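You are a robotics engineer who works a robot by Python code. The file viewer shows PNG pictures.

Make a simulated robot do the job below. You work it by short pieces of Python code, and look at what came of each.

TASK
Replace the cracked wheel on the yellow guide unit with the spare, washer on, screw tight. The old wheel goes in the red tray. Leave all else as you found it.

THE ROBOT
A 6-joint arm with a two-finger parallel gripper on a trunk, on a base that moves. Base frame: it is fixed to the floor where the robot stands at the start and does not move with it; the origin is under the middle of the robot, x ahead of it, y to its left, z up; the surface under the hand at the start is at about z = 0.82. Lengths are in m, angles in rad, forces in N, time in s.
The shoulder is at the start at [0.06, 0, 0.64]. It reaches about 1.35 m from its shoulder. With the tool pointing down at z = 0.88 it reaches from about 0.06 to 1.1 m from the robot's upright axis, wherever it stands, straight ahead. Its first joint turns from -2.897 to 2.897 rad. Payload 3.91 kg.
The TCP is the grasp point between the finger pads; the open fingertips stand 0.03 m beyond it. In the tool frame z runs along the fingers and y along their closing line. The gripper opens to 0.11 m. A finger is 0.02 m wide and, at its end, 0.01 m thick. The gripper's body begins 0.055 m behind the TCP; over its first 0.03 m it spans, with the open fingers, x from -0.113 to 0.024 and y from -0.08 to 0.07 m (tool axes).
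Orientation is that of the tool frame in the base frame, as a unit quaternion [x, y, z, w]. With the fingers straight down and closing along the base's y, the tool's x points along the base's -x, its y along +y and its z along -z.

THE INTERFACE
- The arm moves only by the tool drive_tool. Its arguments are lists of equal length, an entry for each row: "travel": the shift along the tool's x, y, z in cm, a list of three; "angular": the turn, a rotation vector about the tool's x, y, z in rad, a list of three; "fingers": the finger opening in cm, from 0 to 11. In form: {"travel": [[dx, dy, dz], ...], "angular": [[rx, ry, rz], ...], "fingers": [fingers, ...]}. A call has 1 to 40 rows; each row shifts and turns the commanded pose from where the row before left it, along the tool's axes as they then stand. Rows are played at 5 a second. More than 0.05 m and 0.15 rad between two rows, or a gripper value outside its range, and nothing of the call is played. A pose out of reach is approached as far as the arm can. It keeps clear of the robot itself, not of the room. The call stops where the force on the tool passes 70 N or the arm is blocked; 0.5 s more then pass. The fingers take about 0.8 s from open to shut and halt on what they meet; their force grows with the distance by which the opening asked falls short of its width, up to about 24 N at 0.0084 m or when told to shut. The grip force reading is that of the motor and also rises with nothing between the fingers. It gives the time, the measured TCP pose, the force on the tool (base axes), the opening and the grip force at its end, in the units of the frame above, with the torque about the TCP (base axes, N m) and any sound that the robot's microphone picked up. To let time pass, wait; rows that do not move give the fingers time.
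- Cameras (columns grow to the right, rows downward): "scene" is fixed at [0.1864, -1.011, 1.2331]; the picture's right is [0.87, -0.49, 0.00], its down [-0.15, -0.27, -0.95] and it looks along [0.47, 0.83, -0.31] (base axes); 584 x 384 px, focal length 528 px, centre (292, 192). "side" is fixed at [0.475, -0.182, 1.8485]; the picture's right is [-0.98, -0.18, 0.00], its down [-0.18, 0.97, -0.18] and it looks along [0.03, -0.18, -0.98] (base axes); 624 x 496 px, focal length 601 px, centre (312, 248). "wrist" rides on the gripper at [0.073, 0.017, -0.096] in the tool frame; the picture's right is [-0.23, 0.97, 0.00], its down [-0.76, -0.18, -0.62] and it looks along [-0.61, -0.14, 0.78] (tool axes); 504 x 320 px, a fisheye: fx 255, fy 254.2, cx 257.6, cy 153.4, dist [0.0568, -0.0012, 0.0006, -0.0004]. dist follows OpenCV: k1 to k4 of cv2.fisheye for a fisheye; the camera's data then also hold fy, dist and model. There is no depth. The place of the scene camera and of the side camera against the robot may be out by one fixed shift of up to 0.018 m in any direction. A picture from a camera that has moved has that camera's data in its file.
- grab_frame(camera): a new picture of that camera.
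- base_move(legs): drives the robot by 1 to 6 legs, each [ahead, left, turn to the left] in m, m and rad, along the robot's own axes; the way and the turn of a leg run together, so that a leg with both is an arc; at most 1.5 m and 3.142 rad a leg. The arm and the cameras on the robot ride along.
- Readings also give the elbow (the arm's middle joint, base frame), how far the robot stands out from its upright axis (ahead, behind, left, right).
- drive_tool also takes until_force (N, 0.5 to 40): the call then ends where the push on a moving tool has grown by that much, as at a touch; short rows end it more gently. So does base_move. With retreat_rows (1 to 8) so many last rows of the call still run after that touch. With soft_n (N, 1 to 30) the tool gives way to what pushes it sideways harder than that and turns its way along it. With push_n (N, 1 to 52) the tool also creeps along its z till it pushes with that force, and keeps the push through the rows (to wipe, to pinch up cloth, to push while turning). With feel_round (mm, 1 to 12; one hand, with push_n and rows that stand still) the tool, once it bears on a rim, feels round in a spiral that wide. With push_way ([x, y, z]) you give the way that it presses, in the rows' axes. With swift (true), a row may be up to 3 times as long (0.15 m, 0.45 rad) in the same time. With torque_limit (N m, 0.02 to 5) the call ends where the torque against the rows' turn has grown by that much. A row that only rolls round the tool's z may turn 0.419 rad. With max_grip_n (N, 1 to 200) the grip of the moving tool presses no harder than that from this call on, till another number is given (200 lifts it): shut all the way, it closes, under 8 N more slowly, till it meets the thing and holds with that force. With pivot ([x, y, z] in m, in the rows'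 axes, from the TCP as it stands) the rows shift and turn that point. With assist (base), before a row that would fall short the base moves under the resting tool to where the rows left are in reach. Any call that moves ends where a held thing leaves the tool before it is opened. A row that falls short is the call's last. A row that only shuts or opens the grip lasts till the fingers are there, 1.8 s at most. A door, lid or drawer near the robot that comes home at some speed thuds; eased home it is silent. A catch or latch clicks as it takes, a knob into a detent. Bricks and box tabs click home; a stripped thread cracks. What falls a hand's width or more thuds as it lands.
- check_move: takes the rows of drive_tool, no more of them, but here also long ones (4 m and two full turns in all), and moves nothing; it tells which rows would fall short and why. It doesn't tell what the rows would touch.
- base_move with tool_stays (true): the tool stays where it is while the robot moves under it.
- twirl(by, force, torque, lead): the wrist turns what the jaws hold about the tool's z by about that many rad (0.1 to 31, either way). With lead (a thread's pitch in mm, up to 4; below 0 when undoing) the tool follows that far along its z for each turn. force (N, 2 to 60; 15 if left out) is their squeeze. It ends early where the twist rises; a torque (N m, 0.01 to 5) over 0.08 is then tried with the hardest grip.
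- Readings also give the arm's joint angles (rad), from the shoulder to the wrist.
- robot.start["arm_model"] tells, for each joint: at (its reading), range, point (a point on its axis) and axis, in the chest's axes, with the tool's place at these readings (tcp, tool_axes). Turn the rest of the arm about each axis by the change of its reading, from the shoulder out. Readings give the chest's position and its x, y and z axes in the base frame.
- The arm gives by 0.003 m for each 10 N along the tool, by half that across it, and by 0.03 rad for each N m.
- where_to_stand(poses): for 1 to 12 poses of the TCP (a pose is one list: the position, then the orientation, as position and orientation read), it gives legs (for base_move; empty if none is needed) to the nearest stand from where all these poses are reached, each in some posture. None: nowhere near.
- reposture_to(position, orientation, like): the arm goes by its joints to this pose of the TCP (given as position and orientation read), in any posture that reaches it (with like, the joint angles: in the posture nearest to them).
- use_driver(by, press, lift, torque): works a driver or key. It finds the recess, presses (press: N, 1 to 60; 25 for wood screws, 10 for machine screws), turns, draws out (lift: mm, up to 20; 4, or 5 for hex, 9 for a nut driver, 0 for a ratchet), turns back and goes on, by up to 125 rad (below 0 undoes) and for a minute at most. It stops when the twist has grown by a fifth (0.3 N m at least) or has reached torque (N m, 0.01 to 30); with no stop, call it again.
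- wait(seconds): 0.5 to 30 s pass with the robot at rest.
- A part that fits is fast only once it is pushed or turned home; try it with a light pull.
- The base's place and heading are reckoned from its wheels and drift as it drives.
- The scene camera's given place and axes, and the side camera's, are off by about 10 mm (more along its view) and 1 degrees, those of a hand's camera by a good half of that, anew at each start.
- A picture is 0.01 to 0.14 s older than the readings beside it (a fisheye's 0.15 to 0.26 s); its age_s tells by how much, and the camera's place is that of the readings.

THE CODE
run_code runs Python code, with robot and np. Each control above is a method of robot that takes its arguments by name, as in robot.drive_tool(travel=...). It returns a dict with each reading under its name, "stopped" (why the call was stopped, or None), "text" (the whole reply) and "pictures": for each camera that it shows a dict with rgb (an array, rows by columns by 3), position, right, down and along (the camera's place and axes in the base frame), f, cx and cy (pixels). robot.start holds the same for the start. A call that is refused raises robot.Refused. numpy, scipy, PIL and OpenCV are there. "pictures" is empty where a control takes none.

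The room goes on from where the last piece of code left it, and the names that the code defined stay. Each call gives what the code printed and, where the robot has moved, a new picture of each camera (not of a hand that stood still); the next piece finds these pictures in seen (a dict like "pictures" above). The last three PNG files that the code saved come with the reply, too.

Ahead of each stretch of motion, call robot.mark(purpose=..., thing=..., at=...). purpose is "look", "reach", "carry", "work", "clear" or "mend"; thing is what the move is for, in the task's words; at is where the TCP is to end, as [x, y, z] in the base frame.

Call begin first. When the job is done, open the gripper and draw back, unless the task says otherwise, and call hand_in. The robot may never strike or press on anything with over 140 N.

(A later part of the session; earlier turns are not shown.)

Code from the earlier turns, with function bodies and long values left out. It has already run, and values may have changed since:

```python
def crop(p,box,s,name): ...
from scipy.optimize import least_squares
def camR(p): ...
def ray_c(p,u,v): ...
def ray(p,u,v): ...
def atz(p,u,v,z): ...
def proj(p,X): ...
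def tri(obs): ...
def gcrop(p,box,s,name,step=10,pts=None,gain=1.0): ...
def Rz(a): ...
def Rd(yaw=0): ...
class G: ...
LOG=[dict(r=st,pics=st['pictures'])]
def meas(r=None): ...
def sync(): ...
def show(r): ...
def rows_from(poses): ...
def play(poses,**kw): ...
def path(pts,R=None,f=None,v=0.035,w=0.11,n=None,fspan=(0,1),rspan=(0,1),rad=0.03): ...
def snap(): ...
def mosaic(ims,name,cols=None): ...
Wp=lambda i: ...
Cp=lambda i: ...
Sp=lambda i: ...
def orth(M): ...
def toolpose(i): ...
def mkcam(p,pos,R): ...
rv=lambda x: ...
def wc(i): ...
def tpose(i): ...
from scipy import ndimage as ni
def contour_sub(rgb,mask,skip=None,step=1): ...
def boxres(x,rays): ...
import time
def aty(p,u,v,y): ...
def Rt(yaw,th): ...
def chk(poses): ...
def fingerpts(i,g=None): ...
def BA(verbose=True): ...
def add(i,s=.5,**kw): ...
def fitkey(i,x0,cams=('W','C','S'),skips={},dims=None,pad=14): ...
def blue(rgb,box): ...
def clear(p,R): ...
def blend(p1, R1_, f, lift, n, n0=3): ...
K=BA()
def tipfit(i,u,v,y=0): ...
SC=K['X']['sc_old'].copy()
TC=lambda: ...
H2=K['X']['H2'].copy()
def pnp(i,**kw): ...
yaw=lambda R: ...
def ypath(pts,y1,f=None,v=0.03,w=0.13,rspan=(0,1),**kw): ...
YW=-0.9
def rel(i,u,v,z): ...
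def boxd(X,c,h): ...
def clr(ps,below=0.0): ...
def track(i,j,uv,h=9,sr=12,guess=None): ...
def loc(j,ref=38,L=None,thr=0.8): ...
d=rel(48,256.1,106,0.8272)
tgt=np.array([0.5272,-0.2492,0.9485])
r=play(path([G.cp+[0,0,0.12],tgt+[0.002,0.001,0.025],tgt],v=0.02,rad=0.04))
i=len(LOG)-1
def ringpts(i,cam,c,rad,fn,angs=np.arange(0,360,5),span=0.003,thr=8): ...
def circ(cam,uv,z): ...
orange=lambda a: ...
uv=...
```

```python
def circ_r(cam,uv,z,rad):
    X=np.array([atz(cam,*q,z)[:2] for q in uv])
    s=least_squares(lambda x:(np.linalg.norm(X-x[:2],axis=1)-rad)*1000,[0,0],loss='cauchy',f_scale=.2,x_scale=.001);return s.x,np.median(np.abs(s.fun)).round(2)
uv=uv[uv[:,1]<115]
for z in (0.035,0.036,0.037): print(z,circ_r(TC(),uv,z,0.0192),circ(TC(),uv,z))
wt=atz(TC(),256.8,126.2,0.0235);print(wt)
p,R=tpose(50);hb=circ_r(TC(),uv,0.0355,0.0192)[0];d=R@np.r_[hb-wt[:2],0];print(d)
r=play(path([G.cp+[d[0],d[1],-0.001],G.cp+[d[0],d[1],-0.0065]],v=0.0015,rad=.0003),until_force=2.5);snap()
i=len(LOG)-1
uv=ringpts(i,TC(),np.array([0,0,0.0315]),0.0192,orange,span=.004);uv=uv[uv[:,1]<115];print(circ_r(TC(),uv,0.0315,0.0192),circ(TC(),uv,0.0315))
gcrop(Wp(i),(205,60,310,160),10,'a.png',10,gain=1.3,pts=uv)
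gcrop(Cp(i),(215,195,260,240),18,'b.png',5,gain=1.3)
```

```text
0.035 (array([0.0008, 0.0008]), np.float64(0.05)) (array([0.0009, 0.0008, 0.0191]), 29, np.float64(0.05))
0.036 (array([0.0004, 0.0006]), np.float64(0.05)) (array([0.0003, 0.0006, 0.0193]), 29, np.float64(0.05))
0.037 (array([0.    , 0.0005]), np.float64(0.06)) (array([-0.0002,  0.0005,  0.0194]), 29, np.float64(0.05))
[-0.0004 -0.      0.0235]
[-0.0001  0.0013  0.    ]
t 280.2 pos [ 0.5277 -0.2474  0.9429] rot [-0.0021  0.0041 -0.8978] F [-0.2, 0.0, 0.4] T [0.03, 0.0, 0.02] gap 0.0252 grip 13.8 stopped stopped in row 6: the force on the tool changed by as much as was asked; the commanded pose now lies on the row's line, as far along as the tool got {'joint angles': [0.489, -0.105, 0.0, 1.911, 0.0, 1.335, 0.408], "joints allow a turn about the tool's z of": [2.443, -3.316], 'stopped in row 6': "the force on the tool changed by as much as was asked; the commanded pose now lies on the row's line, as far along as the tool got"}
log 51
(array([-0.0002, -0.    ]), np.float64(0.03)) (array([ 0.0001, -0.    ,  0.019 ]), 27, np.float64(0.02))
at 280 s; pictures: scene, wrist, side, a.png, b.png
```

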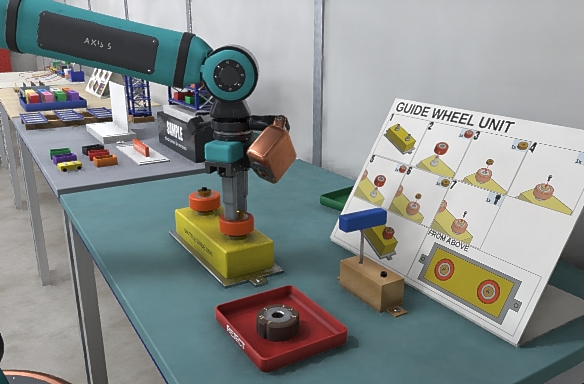

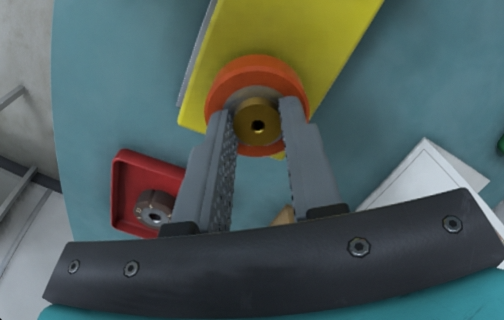

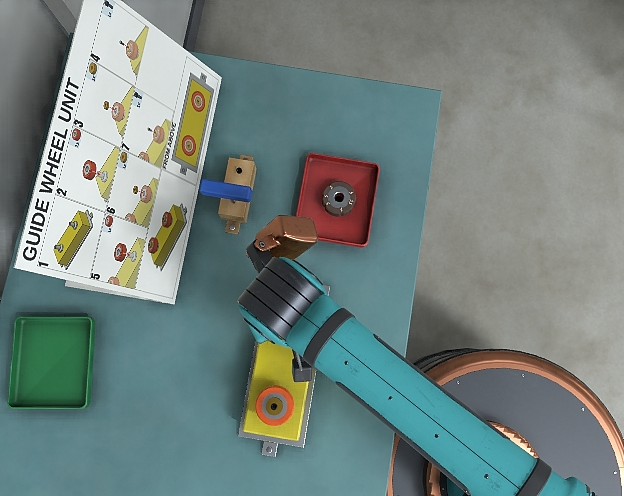

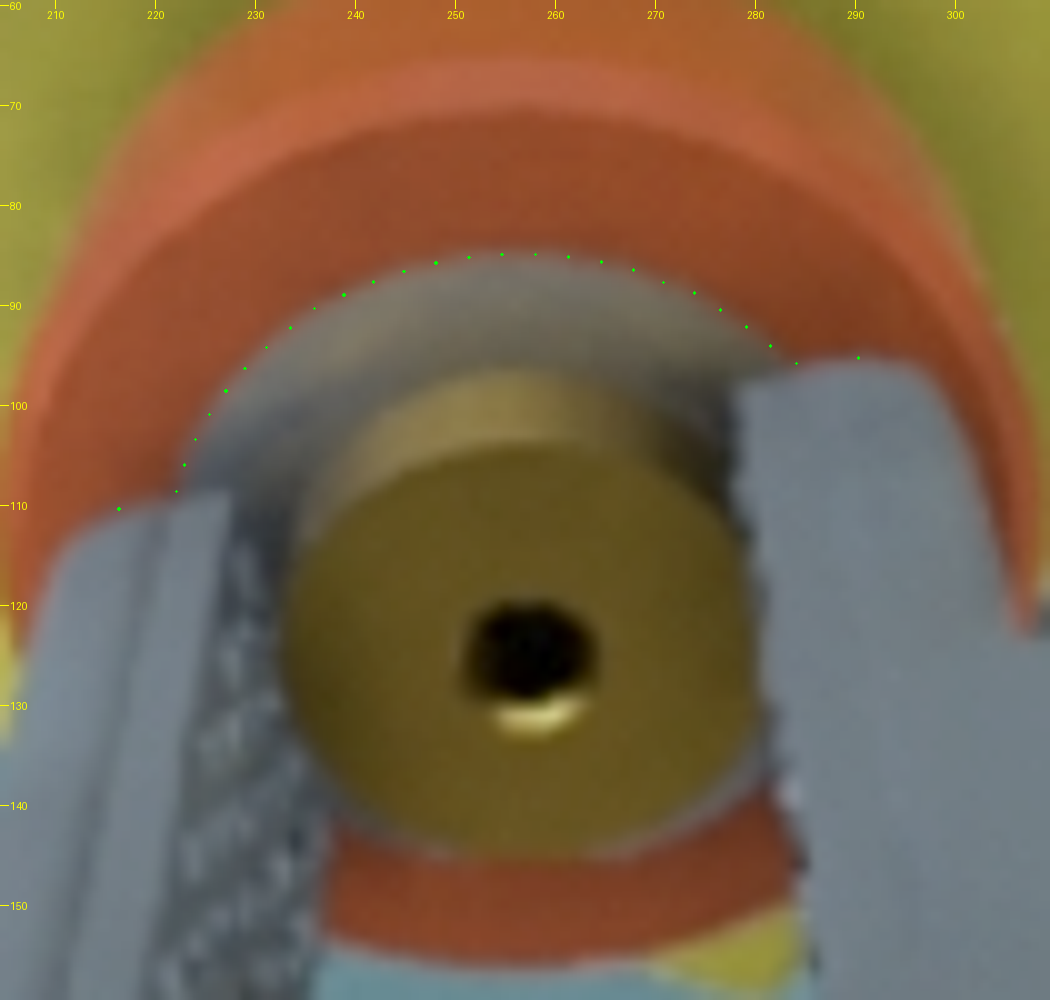

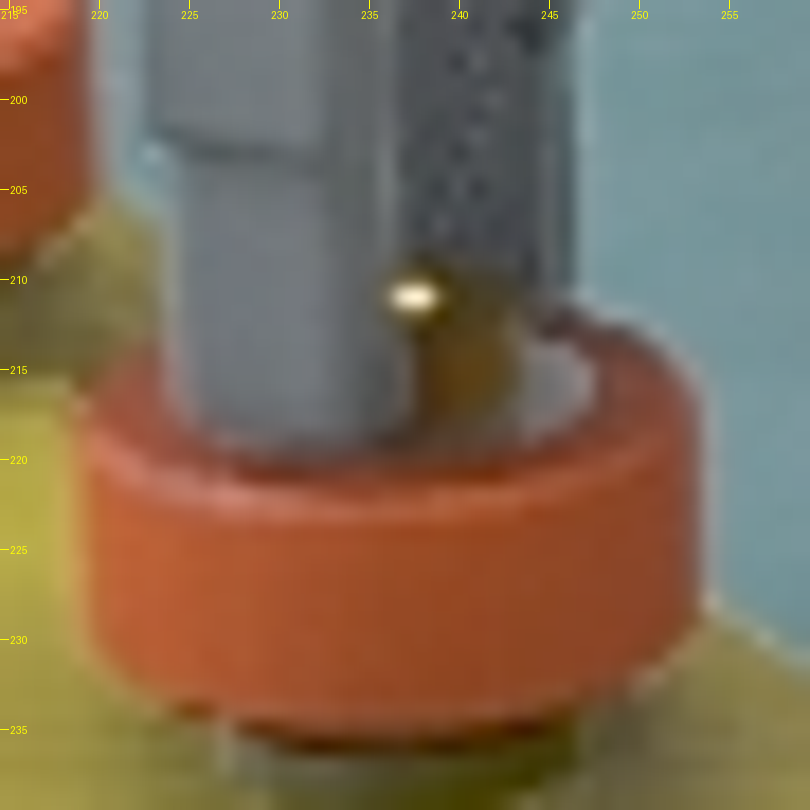

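```python
G.cp,G.cR=toolpose(51);G.f=0
robot.mark(purpose='clear',thing='washer',at=(G.cp+[0,0,.05]).tolist())
r=play([(G.cp,G.cR,2.8),(G.cp,G.cR,3.8)])
robot.mark(purpose='reach',thing='screw',at=(H2+[0,0,0.032]).tolist())
ps=ypath([G.cp+[0,0,0.07],H2+[0,-0.003,0.15],H2+[0,0,0.052]],-1.45,f=2.2,fspan=(0.3,.8),rspan=(0.1,.7),rad=0.035)
r=play(ps);snap()
i=len(LOG)-1
mosaic([gcrop(Wp(i),(220,70,300,140),11,None,10,gain=1.6,pts=proj(wc(i),H2+[0,0,.0055])),gcrop(Sp(i),(270,295,310,335),18,None,5,gain=1.3)],'b.png')
```

```text
t 280.9 pos [ 0.5278 -0.2476  0.9427] rot [-0.0021  0.0041 -0.8978] F [0.3, 0.6, -0.6] T [-0.01, -0.01, -0.01] gap 0.0378 grip 0.0 stopped None {'mean force': [0.13, 0.18, 0.35], 'joint angles': [0.489, -0.105, 0.0, 1.911, 0.0, 1.335, 0.408], "joints allow a turn about the tool's z of": [2.443, -3.316]}
t 284.9 pos [ 0.6647 -0.4752  0.9162] rot [ 0.0022 -0.0044 -1.4505] F [-0.2, 0.5, -0.1] T [0.0, -0.01, 0.01] gap 0.0212 grip 0.1 stopped None {'joint angles': [0.667, 0.297, 0.0, 1.482, 0.002, 1.353, 0.784], "joints allow a turn about the tool's z of": [2.094, -3.665]}
log 52
at 285 s; pictures: scene, wrist, side, b.png
```

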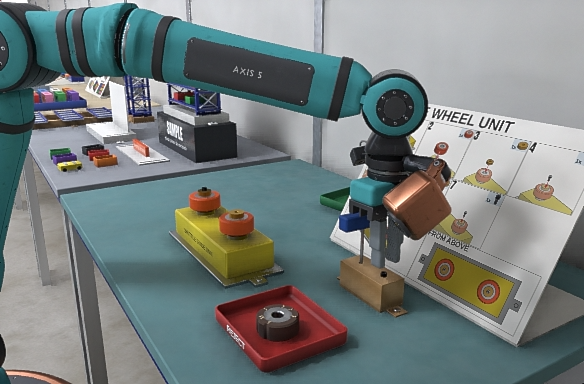

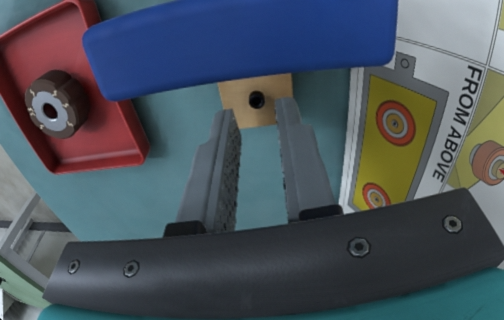

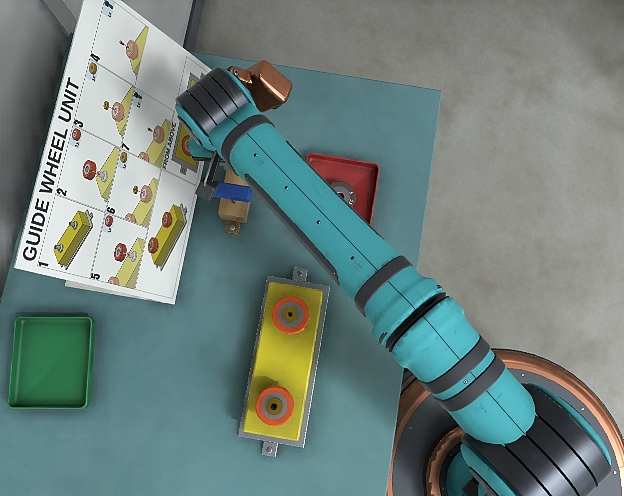

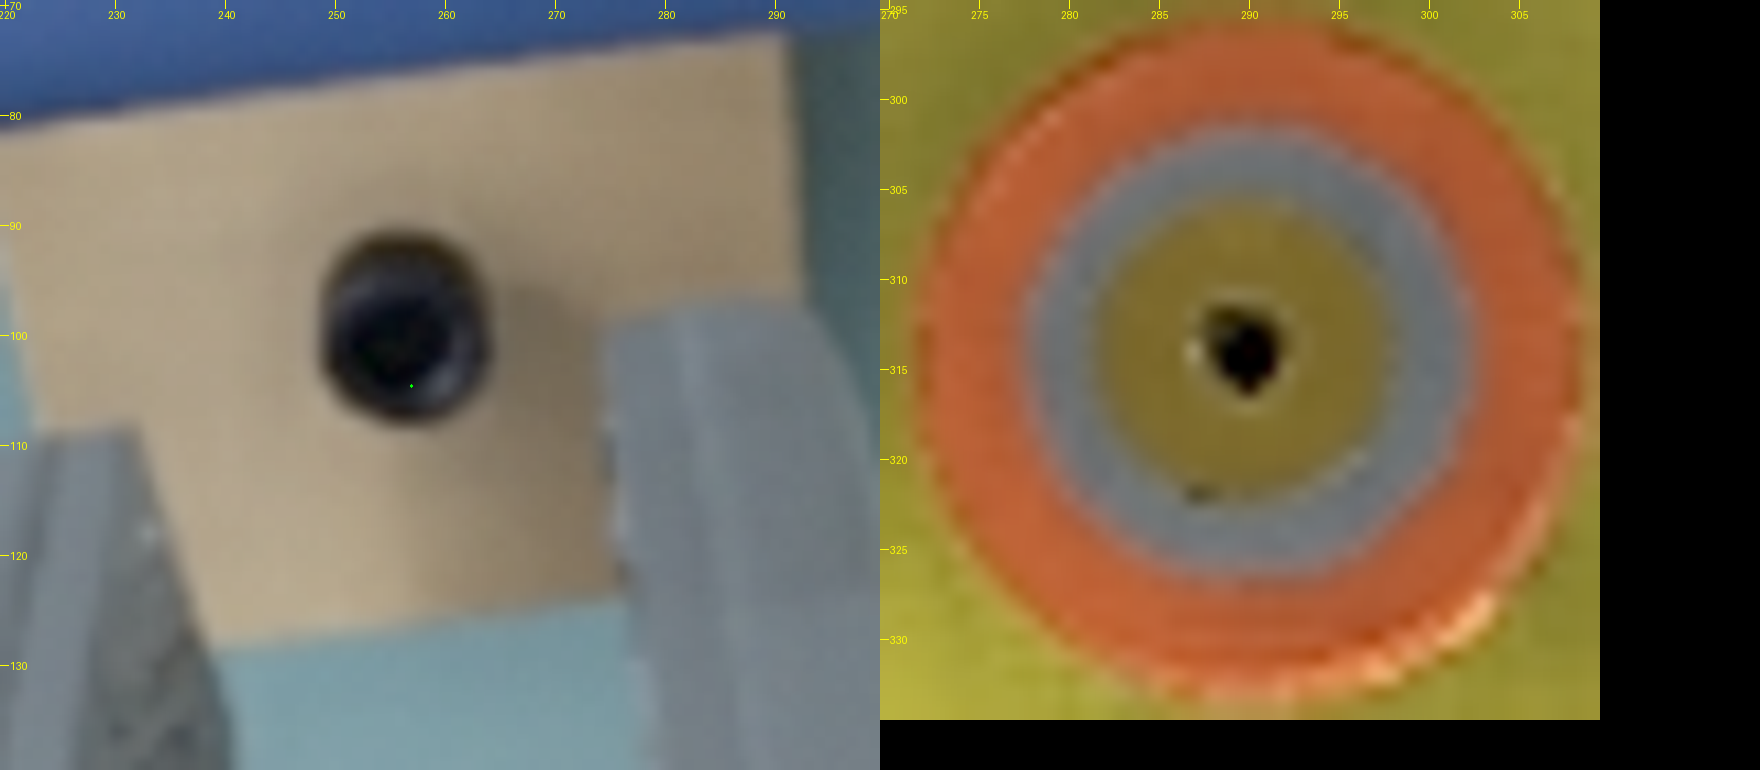

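```python
d=rel(52,256.3,101.6,H2[2]+0.0055);print(d)
r=play(path([G.cp+[d[0],d[1],-0.008],G.cp+[d[0],d[1],-0.020]],f=1.8,v=0.005),until_force=3)
r=play([(G.cp,G.cR,0),(G.cp,G.cR,0),(G.cp,G.cR,0)],max_grip_n=16);snap()
assert 0.007<r['finger_gap']<0.011
robot.mark(purpose='carry',thing='screw',at=[SC[0],SC[1],0.955])
r=play(path(G.cp+[0,0,0.022],v=0.005),until_force=6);snap()
assert not r['stopped'] and r['finger_gap']>0.007
tgt=np.array([0.5275,-0.2483,0.9705])
r=play(ypath([G.cp+[0,-0.002,0.10],tgt+[0.003,-0.004,0.04],tgt],0.5,rspan=(0.25,.92),rad=0.03,v=0.022));snap()
i=len(LOG)-1
mosaic([gcrop(Wp(i),(225,75,290,140),14,None,5,gain=1.6),gcrop(Cp(i),(220,188,252,220),28,None,5,gain=1.3)],'b.png')
```

```text
[-0.      0.0015  0.    ]
t 286.8 pos [ 0.6635 -0.4729  0.897 ] rot [ 0.0022 -0.0044 -1.4505] F [0.3, 0.1, -0.2] T [0.0, -0.02, 0.0] gap 0.0177 grip 0.1 stopped None {'joint angles': [0.667, 0.3, 0.0, 1.513, 0.002, 1.319, 0.785], "joints allow a turn about the tool's z of": [2.094, -3.665]}
t 288.4 pos [ 0.6634 -0.4745  0.8964] rot [-0.0022  0.     -1.4491] F [-0.8, -0.5, 0.3] T [-0.07, 0.02, -0.01] gap 0.0088 grip 15.9 stopped None {'mean force': [-0.21, -0.34, -0.08], 'joint angles': [0.665, 0.302, 0.0, 1.511, 0.0, 1.323, 0.785], "joints allow a turn about the tool's z of": [2.094, -3.665]}
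log 53
t 290.3 pos [ 0.6646 -0.4743  0.9185] rot [ 0.      0.     -1.4491] F [-0.3, -0.2, 0.2] T [0.02, 0.01, 0.01] gap 0.0088 grip 15.3 stopped None {'joint angles': [0.667, 0.297, 0.0, 1.478, 0.002, 1.363, 0.785], "joints allow a turn about the tool's z of": [2.094, -3.665]}
log 54
t 295.7 pos [ 0.5272 -0.2461  0.9694] rot [-0.002   0.004   0.4992] F [0.4, 0.2, 1.1] T [0.0, 0.01, 0.0] gap 0.0088 grip 16.0 stopped None {'joint angles': [0.485, -0.113, 0.0, 1.873, -0.003, 1.379, -0.983], "joints allow a turn about the tool's z of": [3.84, -1.92]}
log 55
at 296 s; pictures: scene, wrist, side, b.png
```

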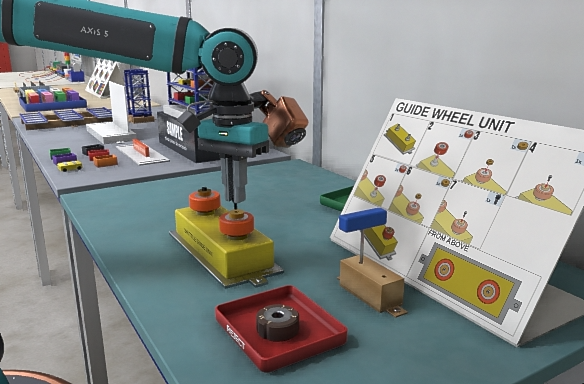

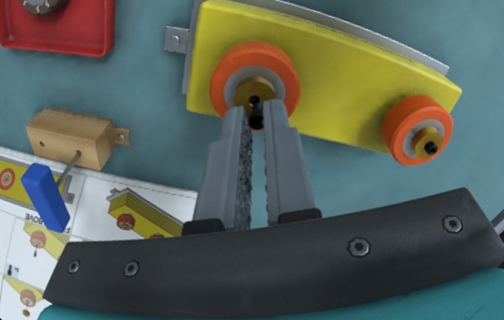

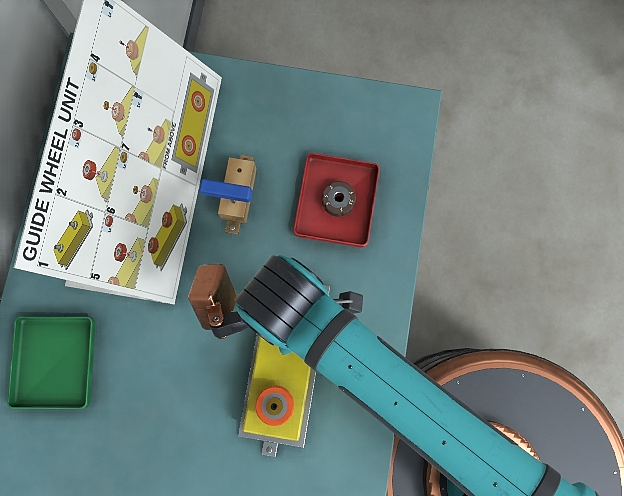

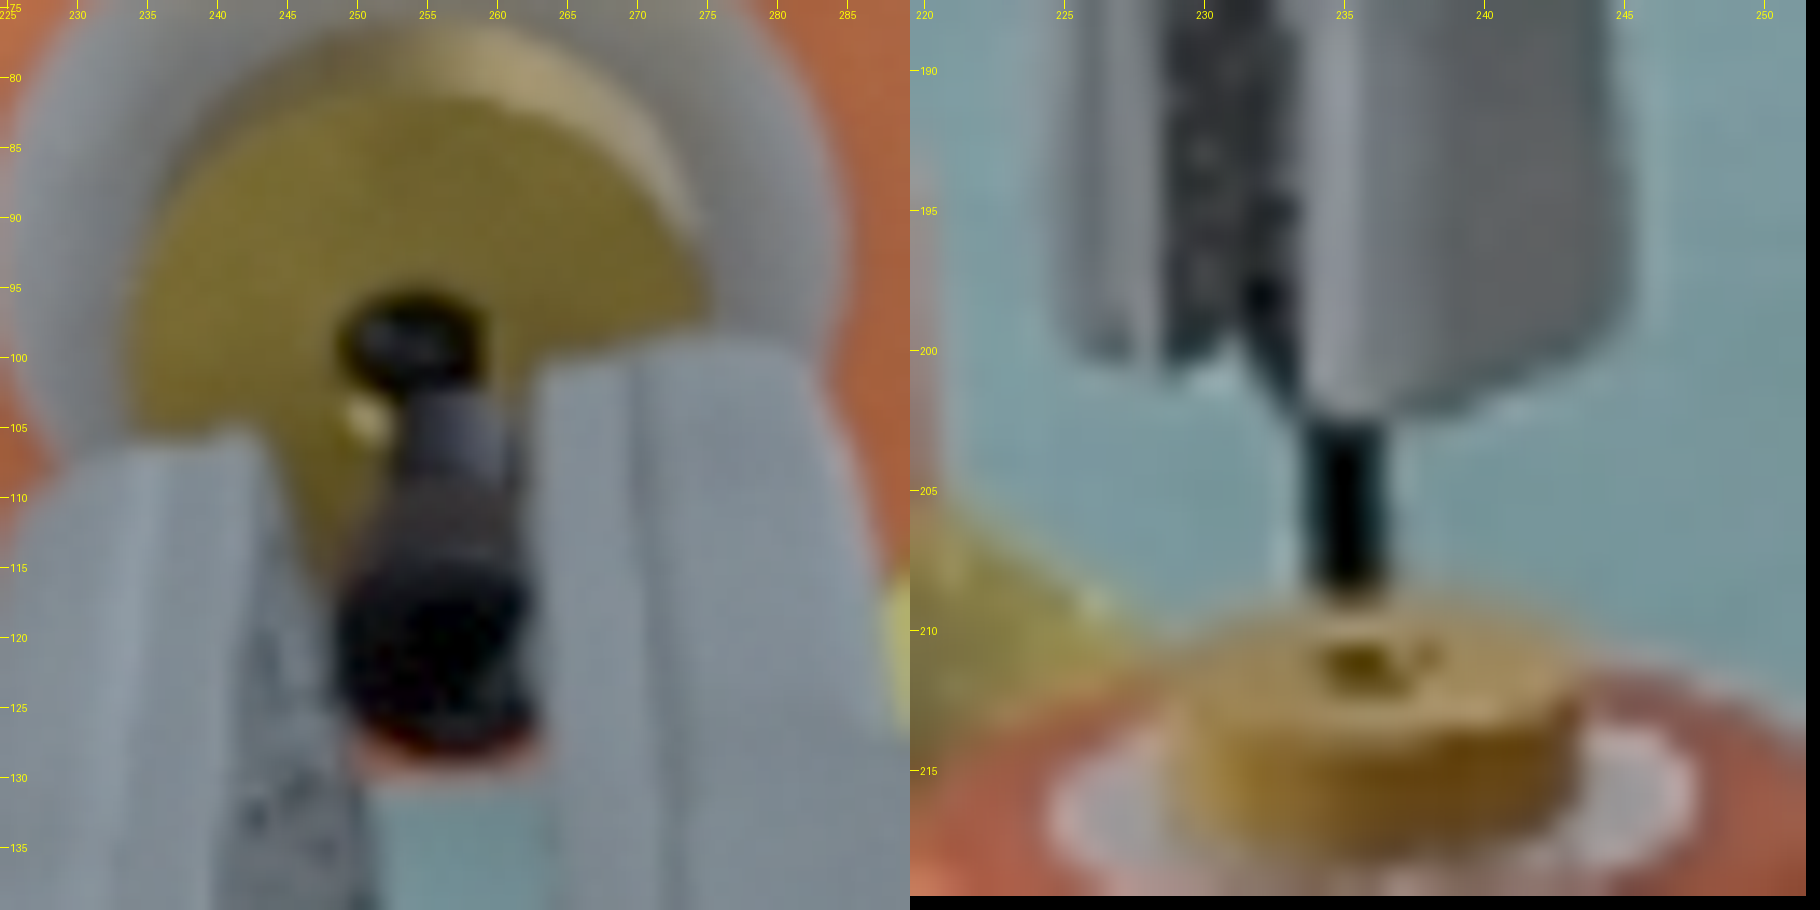

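```python
p,R=tpose(55)
t,e=tri([(wc(55),256.6,106.3),(K['C'],235.1,208.3)]);h,e2=tri([(wc(55),254,100.8),(K['C'],235.9,211.3)])
print(t,e,h,e2,h-t,'tip in tool',R.T@(t-p))
d=h-t;assert np.abs(d[:2]).max()<.003
r=play(path(G.cp+[d[0],d[1],d[2]+0.002],v=0.004,n=2));snap()
i=len(LOG)-1
mosaic([gcrop(Wp(i),(225,75,290,140),14,None,5,gain=1.6),gcrop(Cp(i),(220,188,252,220),28,None,5,gain=1.3)],'b.png')
gcrop(Wp(54),(235,85,280,135),16,'a.png',5,gain=1.6)
```

```text
[ 0.5279 -0.2459  0.9243] [0.00019389000353119224, 0.00019389000353114817] [ 0.5279 -0.2478  0.9193] [0.00033163415569413426, 0.0003316341556941489] [-0.0001 -0.0019 -0.005 ] tip in tool [-0.0009 -0.0001  0.0463]
t 296.7 pos [ 0.5269 -0.2501  0.9679] rot [-0.002   0.002   0.4953] F [0.6, 0.0, 0.6] T [0.0, 0.01, 0.0] gap 0.0088 grip 15.5 stopped None {'joint angles': [0.49, -0.11, 0.0, 1.874, -0.003, 1.375, -0.986], "joints allow a turn about the tool's z of": [3.84, -1.92]}
log 56
at 297 s; pictures: scene, wrist, side, b.png, a.png
```

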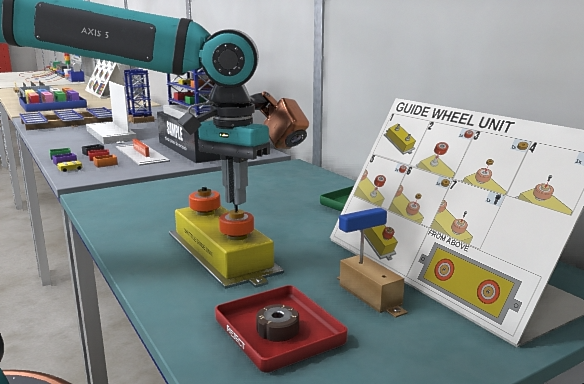

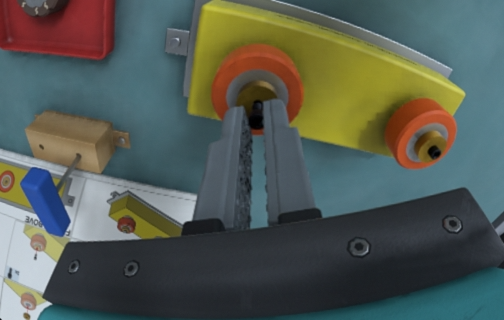

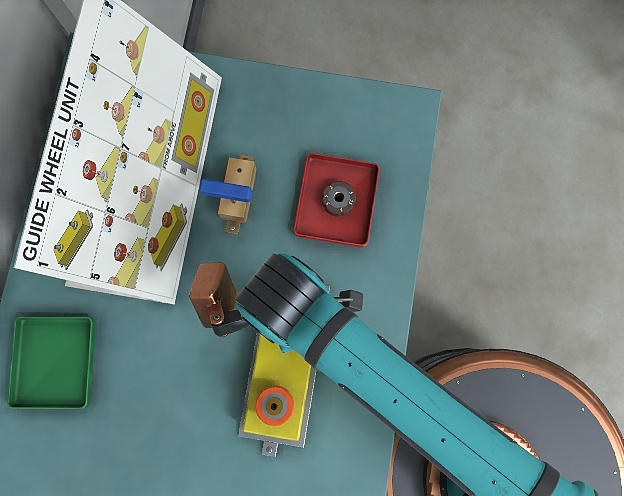

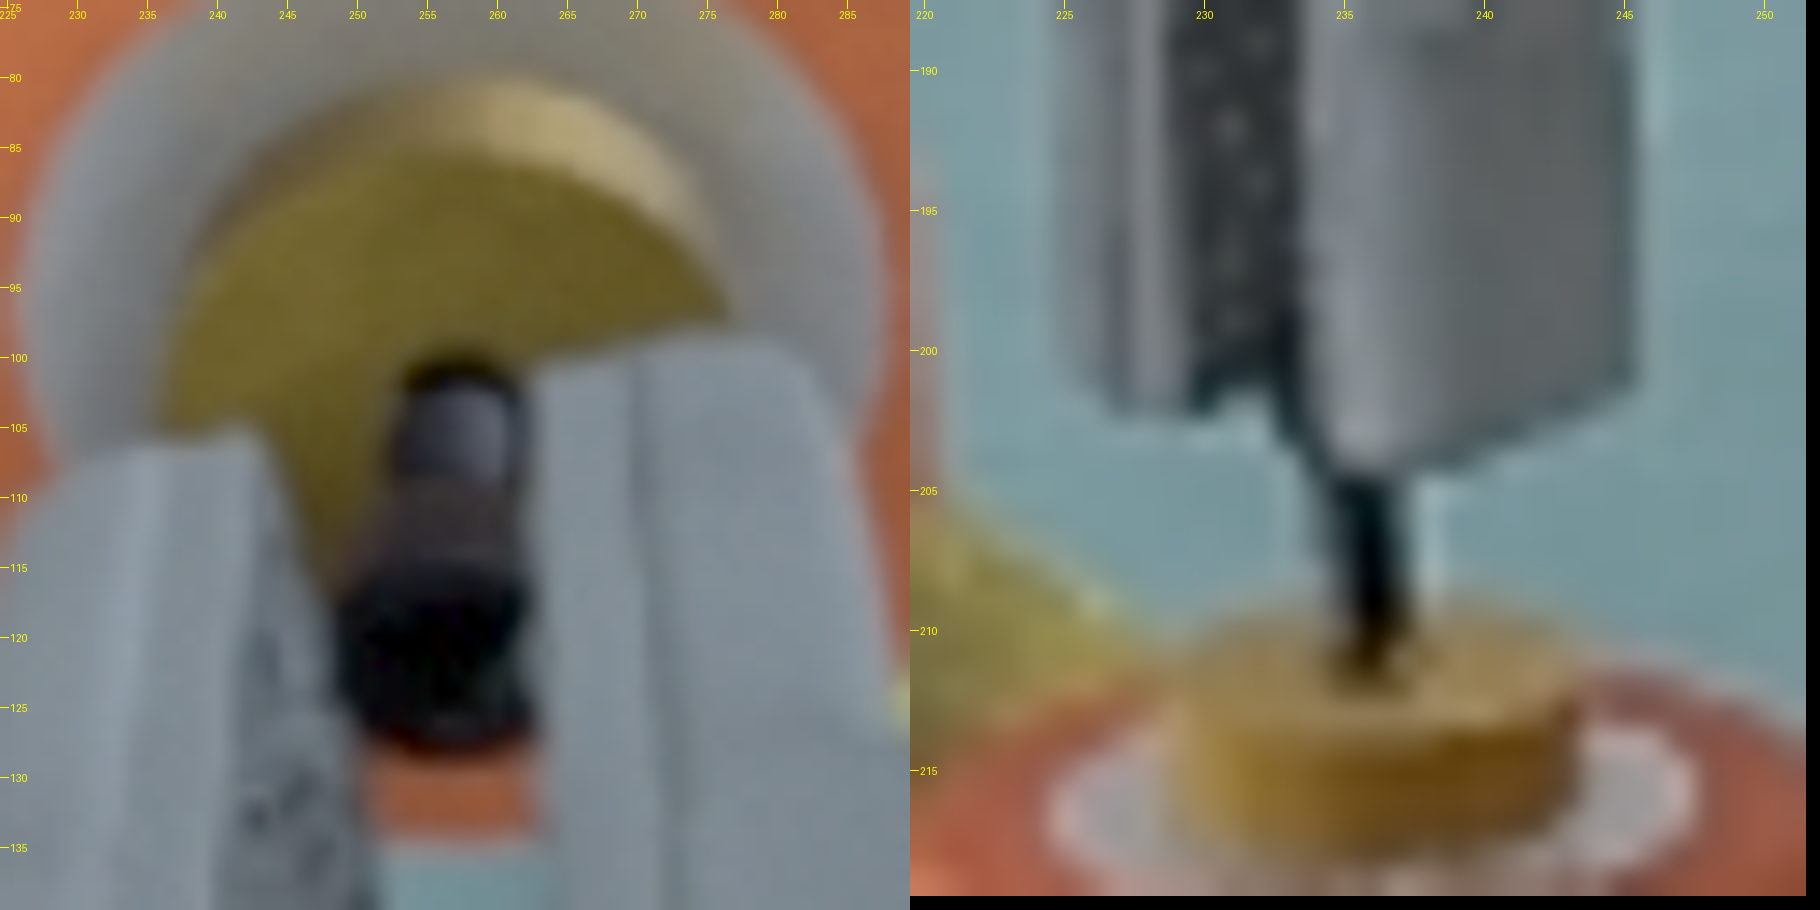

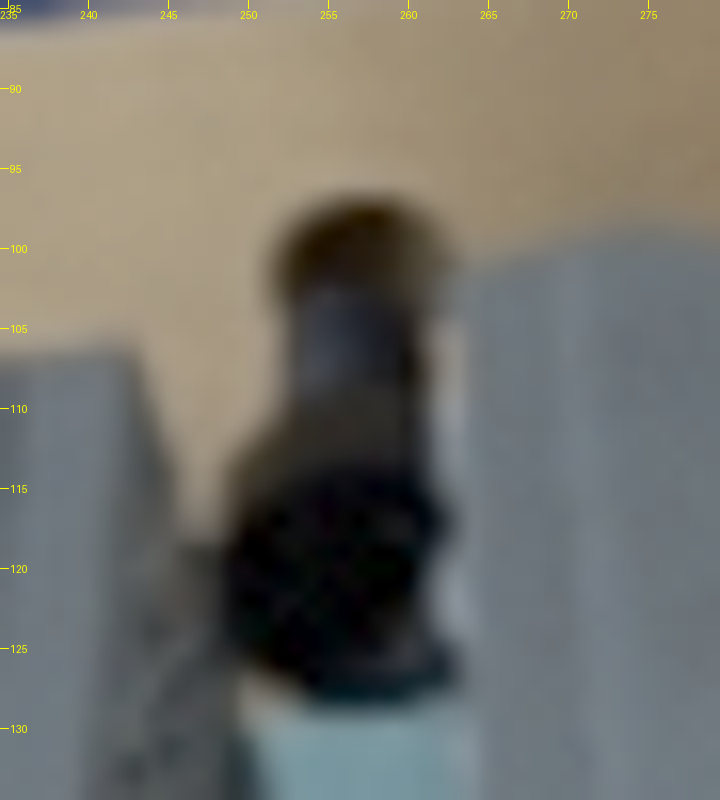

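```python
r=play(path([G.cp+[0,0.0001,-0.0135]],v=0.002),until_force=3);snap()
i=len(LOG)-1
mosaic([gcrop(Wp(i),(225,75,290,140),14,None,5,gain=1.6),gcrop(Cp(i),(220,188,252,220),28,None,5,gain=1.3)],'b.png')
```

```text
t 299.0 pos [ 0.527  -0.2495  0.9568] rot [-0.002   0.      0.4953] F [0.0, 0.7, 1.6] T [0.04, 0.0, 0.02] gap 0.0081 grip 13.5 stopped stopped in row 9: the force on the tool changed by as much as was asked; the commanded pose now lies on the row's line, as far along as the tool got {'joint angles': [0.489, -0.108, 0.0, 1.89, -0.002, 1.356, -0.984], "joints allow a turn about the tool's z of": [3.84, -1.92], 'stopped in row 9': "the force on the tool changed by as much as was asked; the commanded pose now lies on the row's line, as far along as the tool got"}
log 57
at 299 s; pictures: scene, wrist, side, b.png
```

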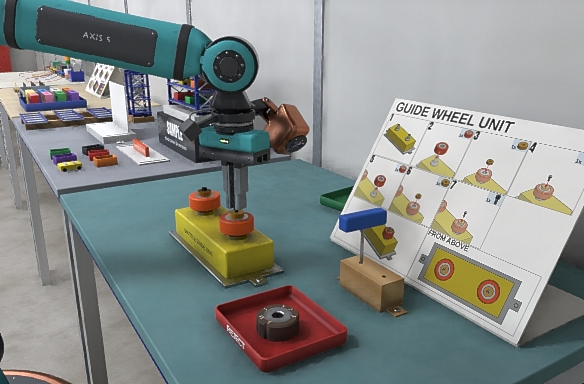

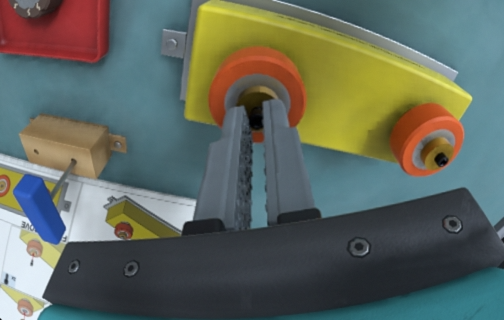

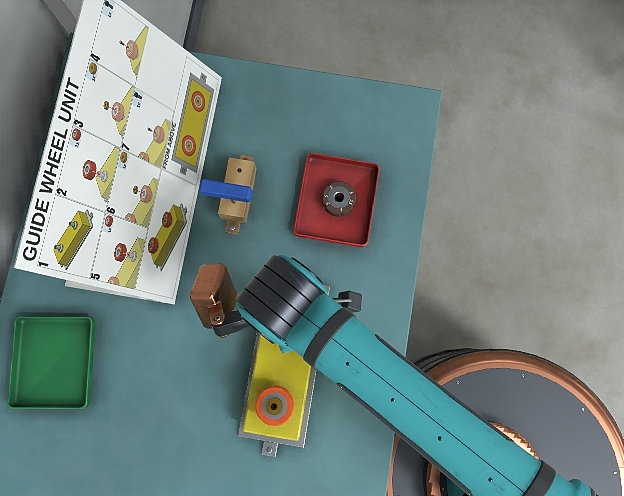

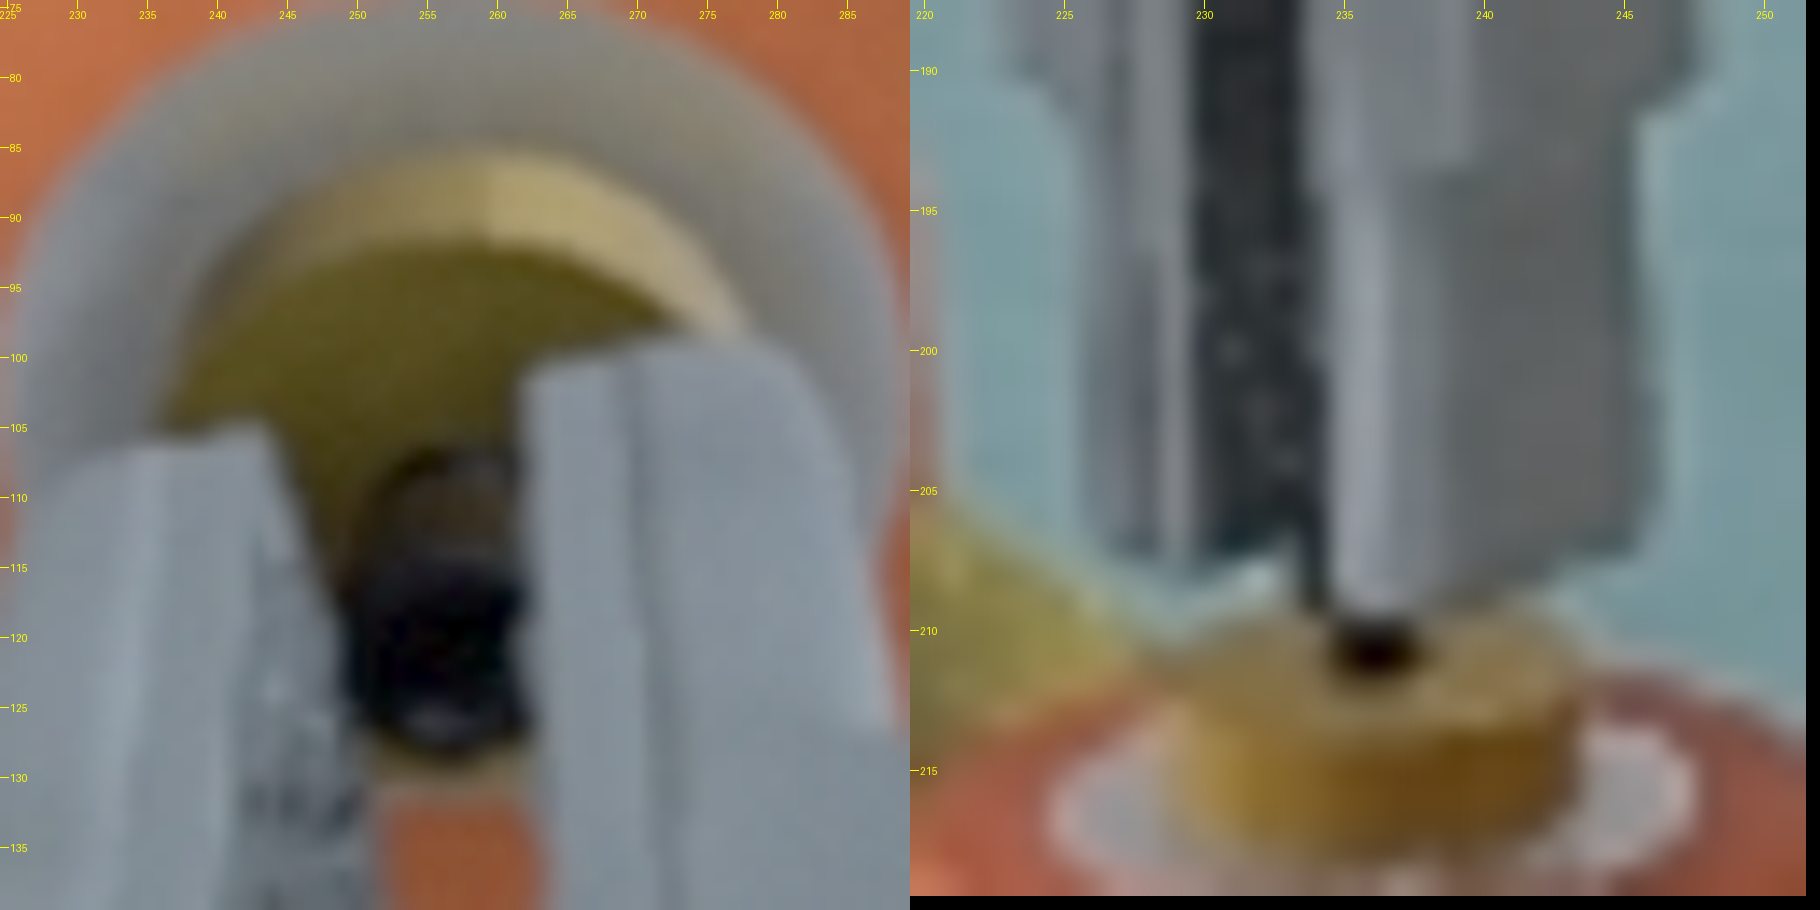

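```python
robot.mark(purpose='work',thing='screw',at=[SC[0],SC[1],0.952])
r=robot.twirl(by=31,force=15,lead=1.0);G.last=r;sync();print(r['text']);snap()
i=len(LOG)-1
mosaic([gcrop(Wp(i),(225,85,290,150),14,None,5,gain=1.6),gcrop(Cp(i),(220,190,252,222),28,None,5,gain=1.3)],'b.png')
```

```text
time_s: 358.8
position: [0.5272, -0.2484, 0.954]
orientation: [0.998, 0.063, 0.0, 0.006]
force: [-0.2, 0.7, 0.3]
mean force: [-0.23, 0.27, -1.34]
torque: [-0.01, 0.0, 0.01]
finger_gap: 0.0148
grip_force: 0.1
joint angles: [0.485, -0.11, 0.0, 1.897, -0.01, 1.346, 2.532]
elbow: [0.0454, 0.0113, 1.2321]
robot x, y, heading: [-0.0015, 0.0004, 0.003]
stands out: [0.629, 0.305, 0.305, 0.308]
chest position: [0.0618, -0.0006, 0.6393]
chest axes: [[1.0, 0.0, -0.0022], [0.0, 1.0, 0.0007], [0.0022, -0.0007, 1.0]]
fingers rolled: 28.623
strokes: 10
log 58
at 359 s; pictures: scene, wrist, side, b.png
```

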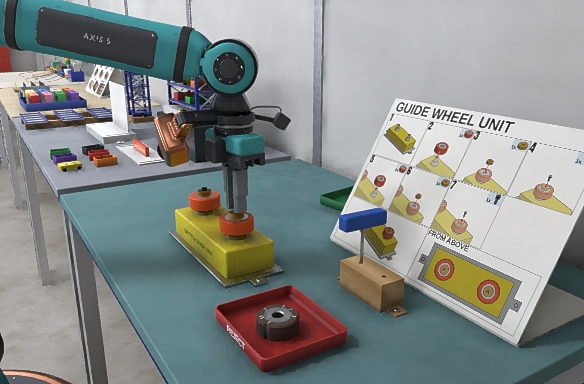

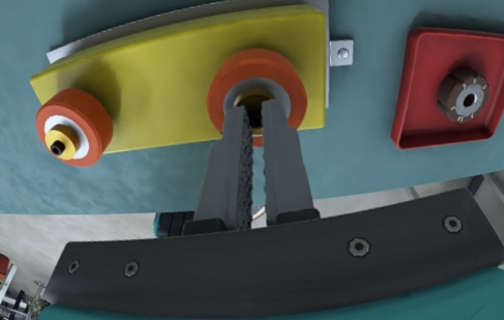

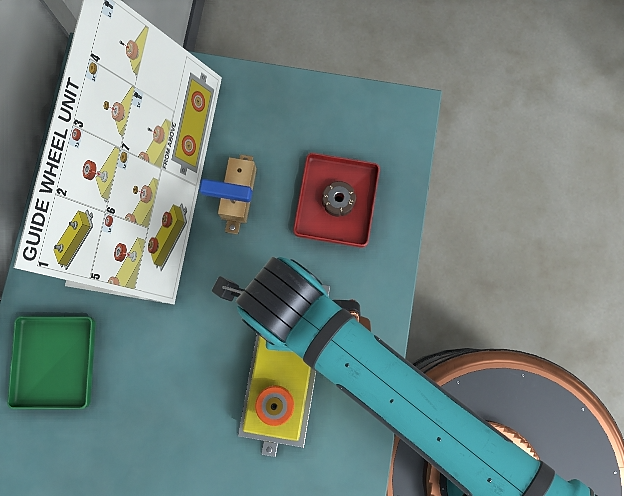

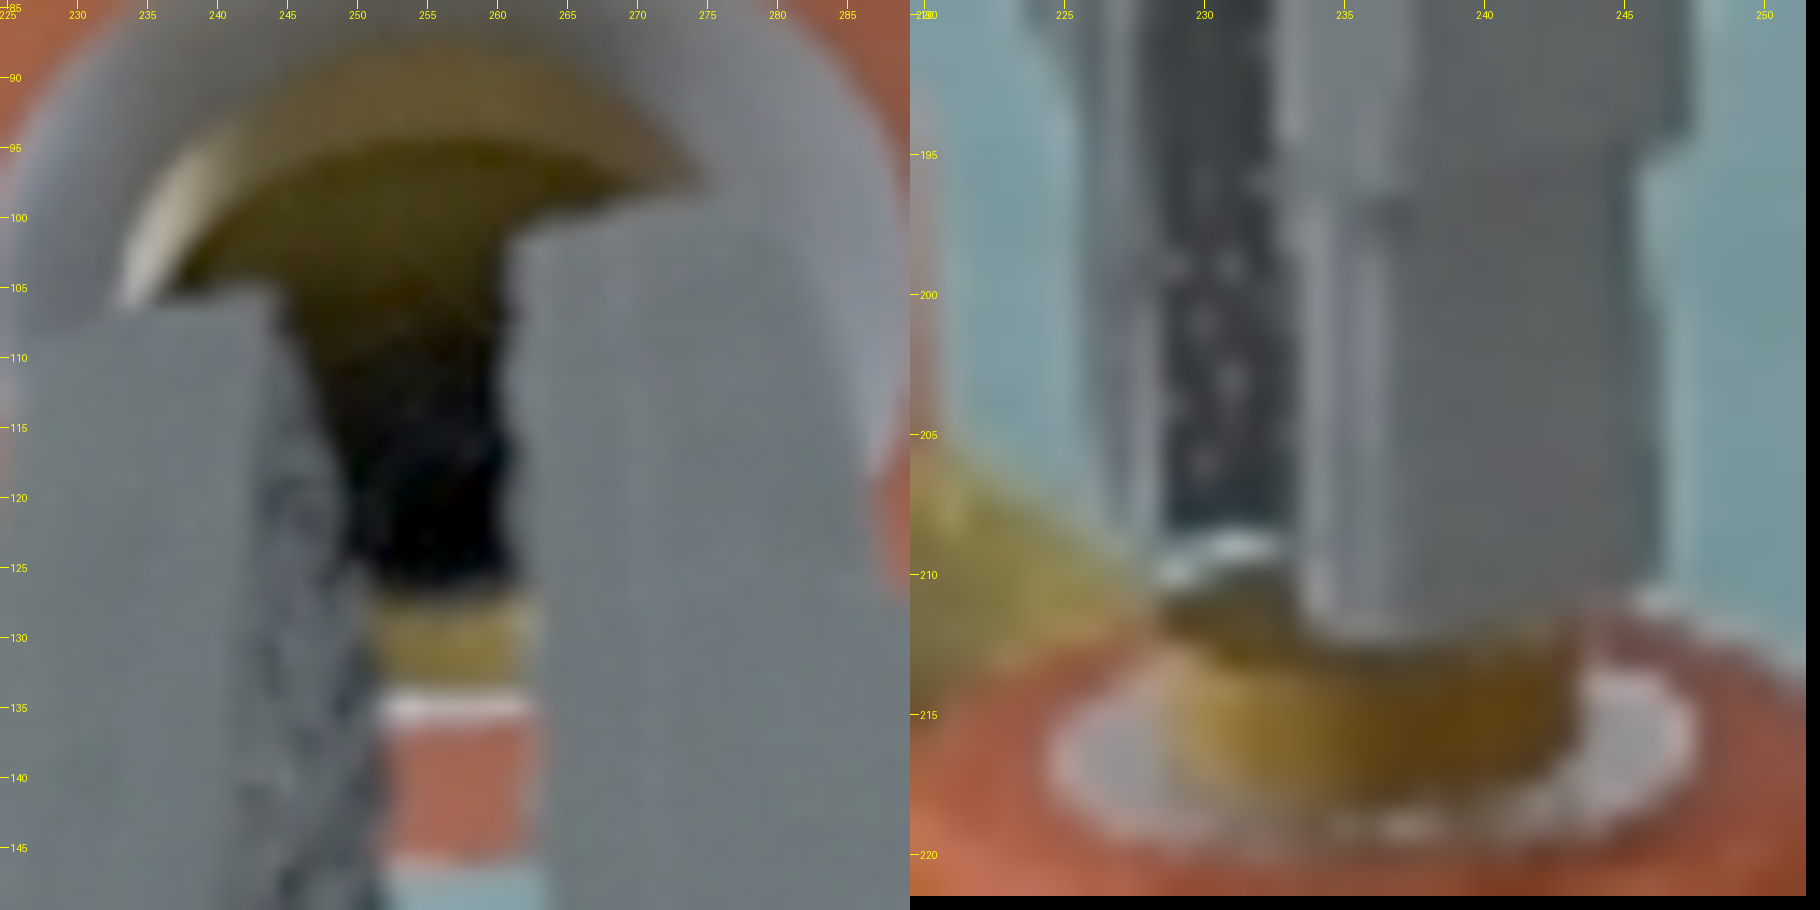

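```python
r=robot.twirl(by=12,force=15,lead=1.0);G.last=r;sync();print(r['text']);time.sleep(.4);snap()
i=len(LOG)-1
mosaic([gcrop(Wp(i),(225,85,290,150),14,None,5,gain=1.6),gcrop(Cp(i),(220,190,252,222),28,None,5,gain=1.3)],'b.png')
```

```text
time_s: 385.0
position: [0.529, -0.2486, 0.9543]
orientation: [0.826, 0.564, -0.003, 0.001]
force: [-0.2, -0.5, -0.8]
mean force: [-0.25, 0.37, 0.25]
torque: [0.03, 0.0, -0.02]
finger_gap: 0.0151
grip_force: 0.1
joint angles: [0.489, -0.106, 0.0, 1.897, -0.005, 1.349, 1.456]
elbow: [0.0476, 0.0086, 1.2353]
robot x, y, heading: [-0.0015, 0.0004, 0.003]
stands out: [0.595, 0.305, 0.305, 0.356]
chest position: [0.0619, -0.0006, 0.6393]
chest axes: [[1.0, 0.0, -0.0023], [0.0, 1.0, 0.0007], [0.0023, -0.0007, 1.0]]
fingers rolled: 6.021
strokes: 5
stopped: it turns too hard, or the strokes slip, at about 0.17 N m
log 59
at 385 s; pictures: scene, wrist, side, b.png
```

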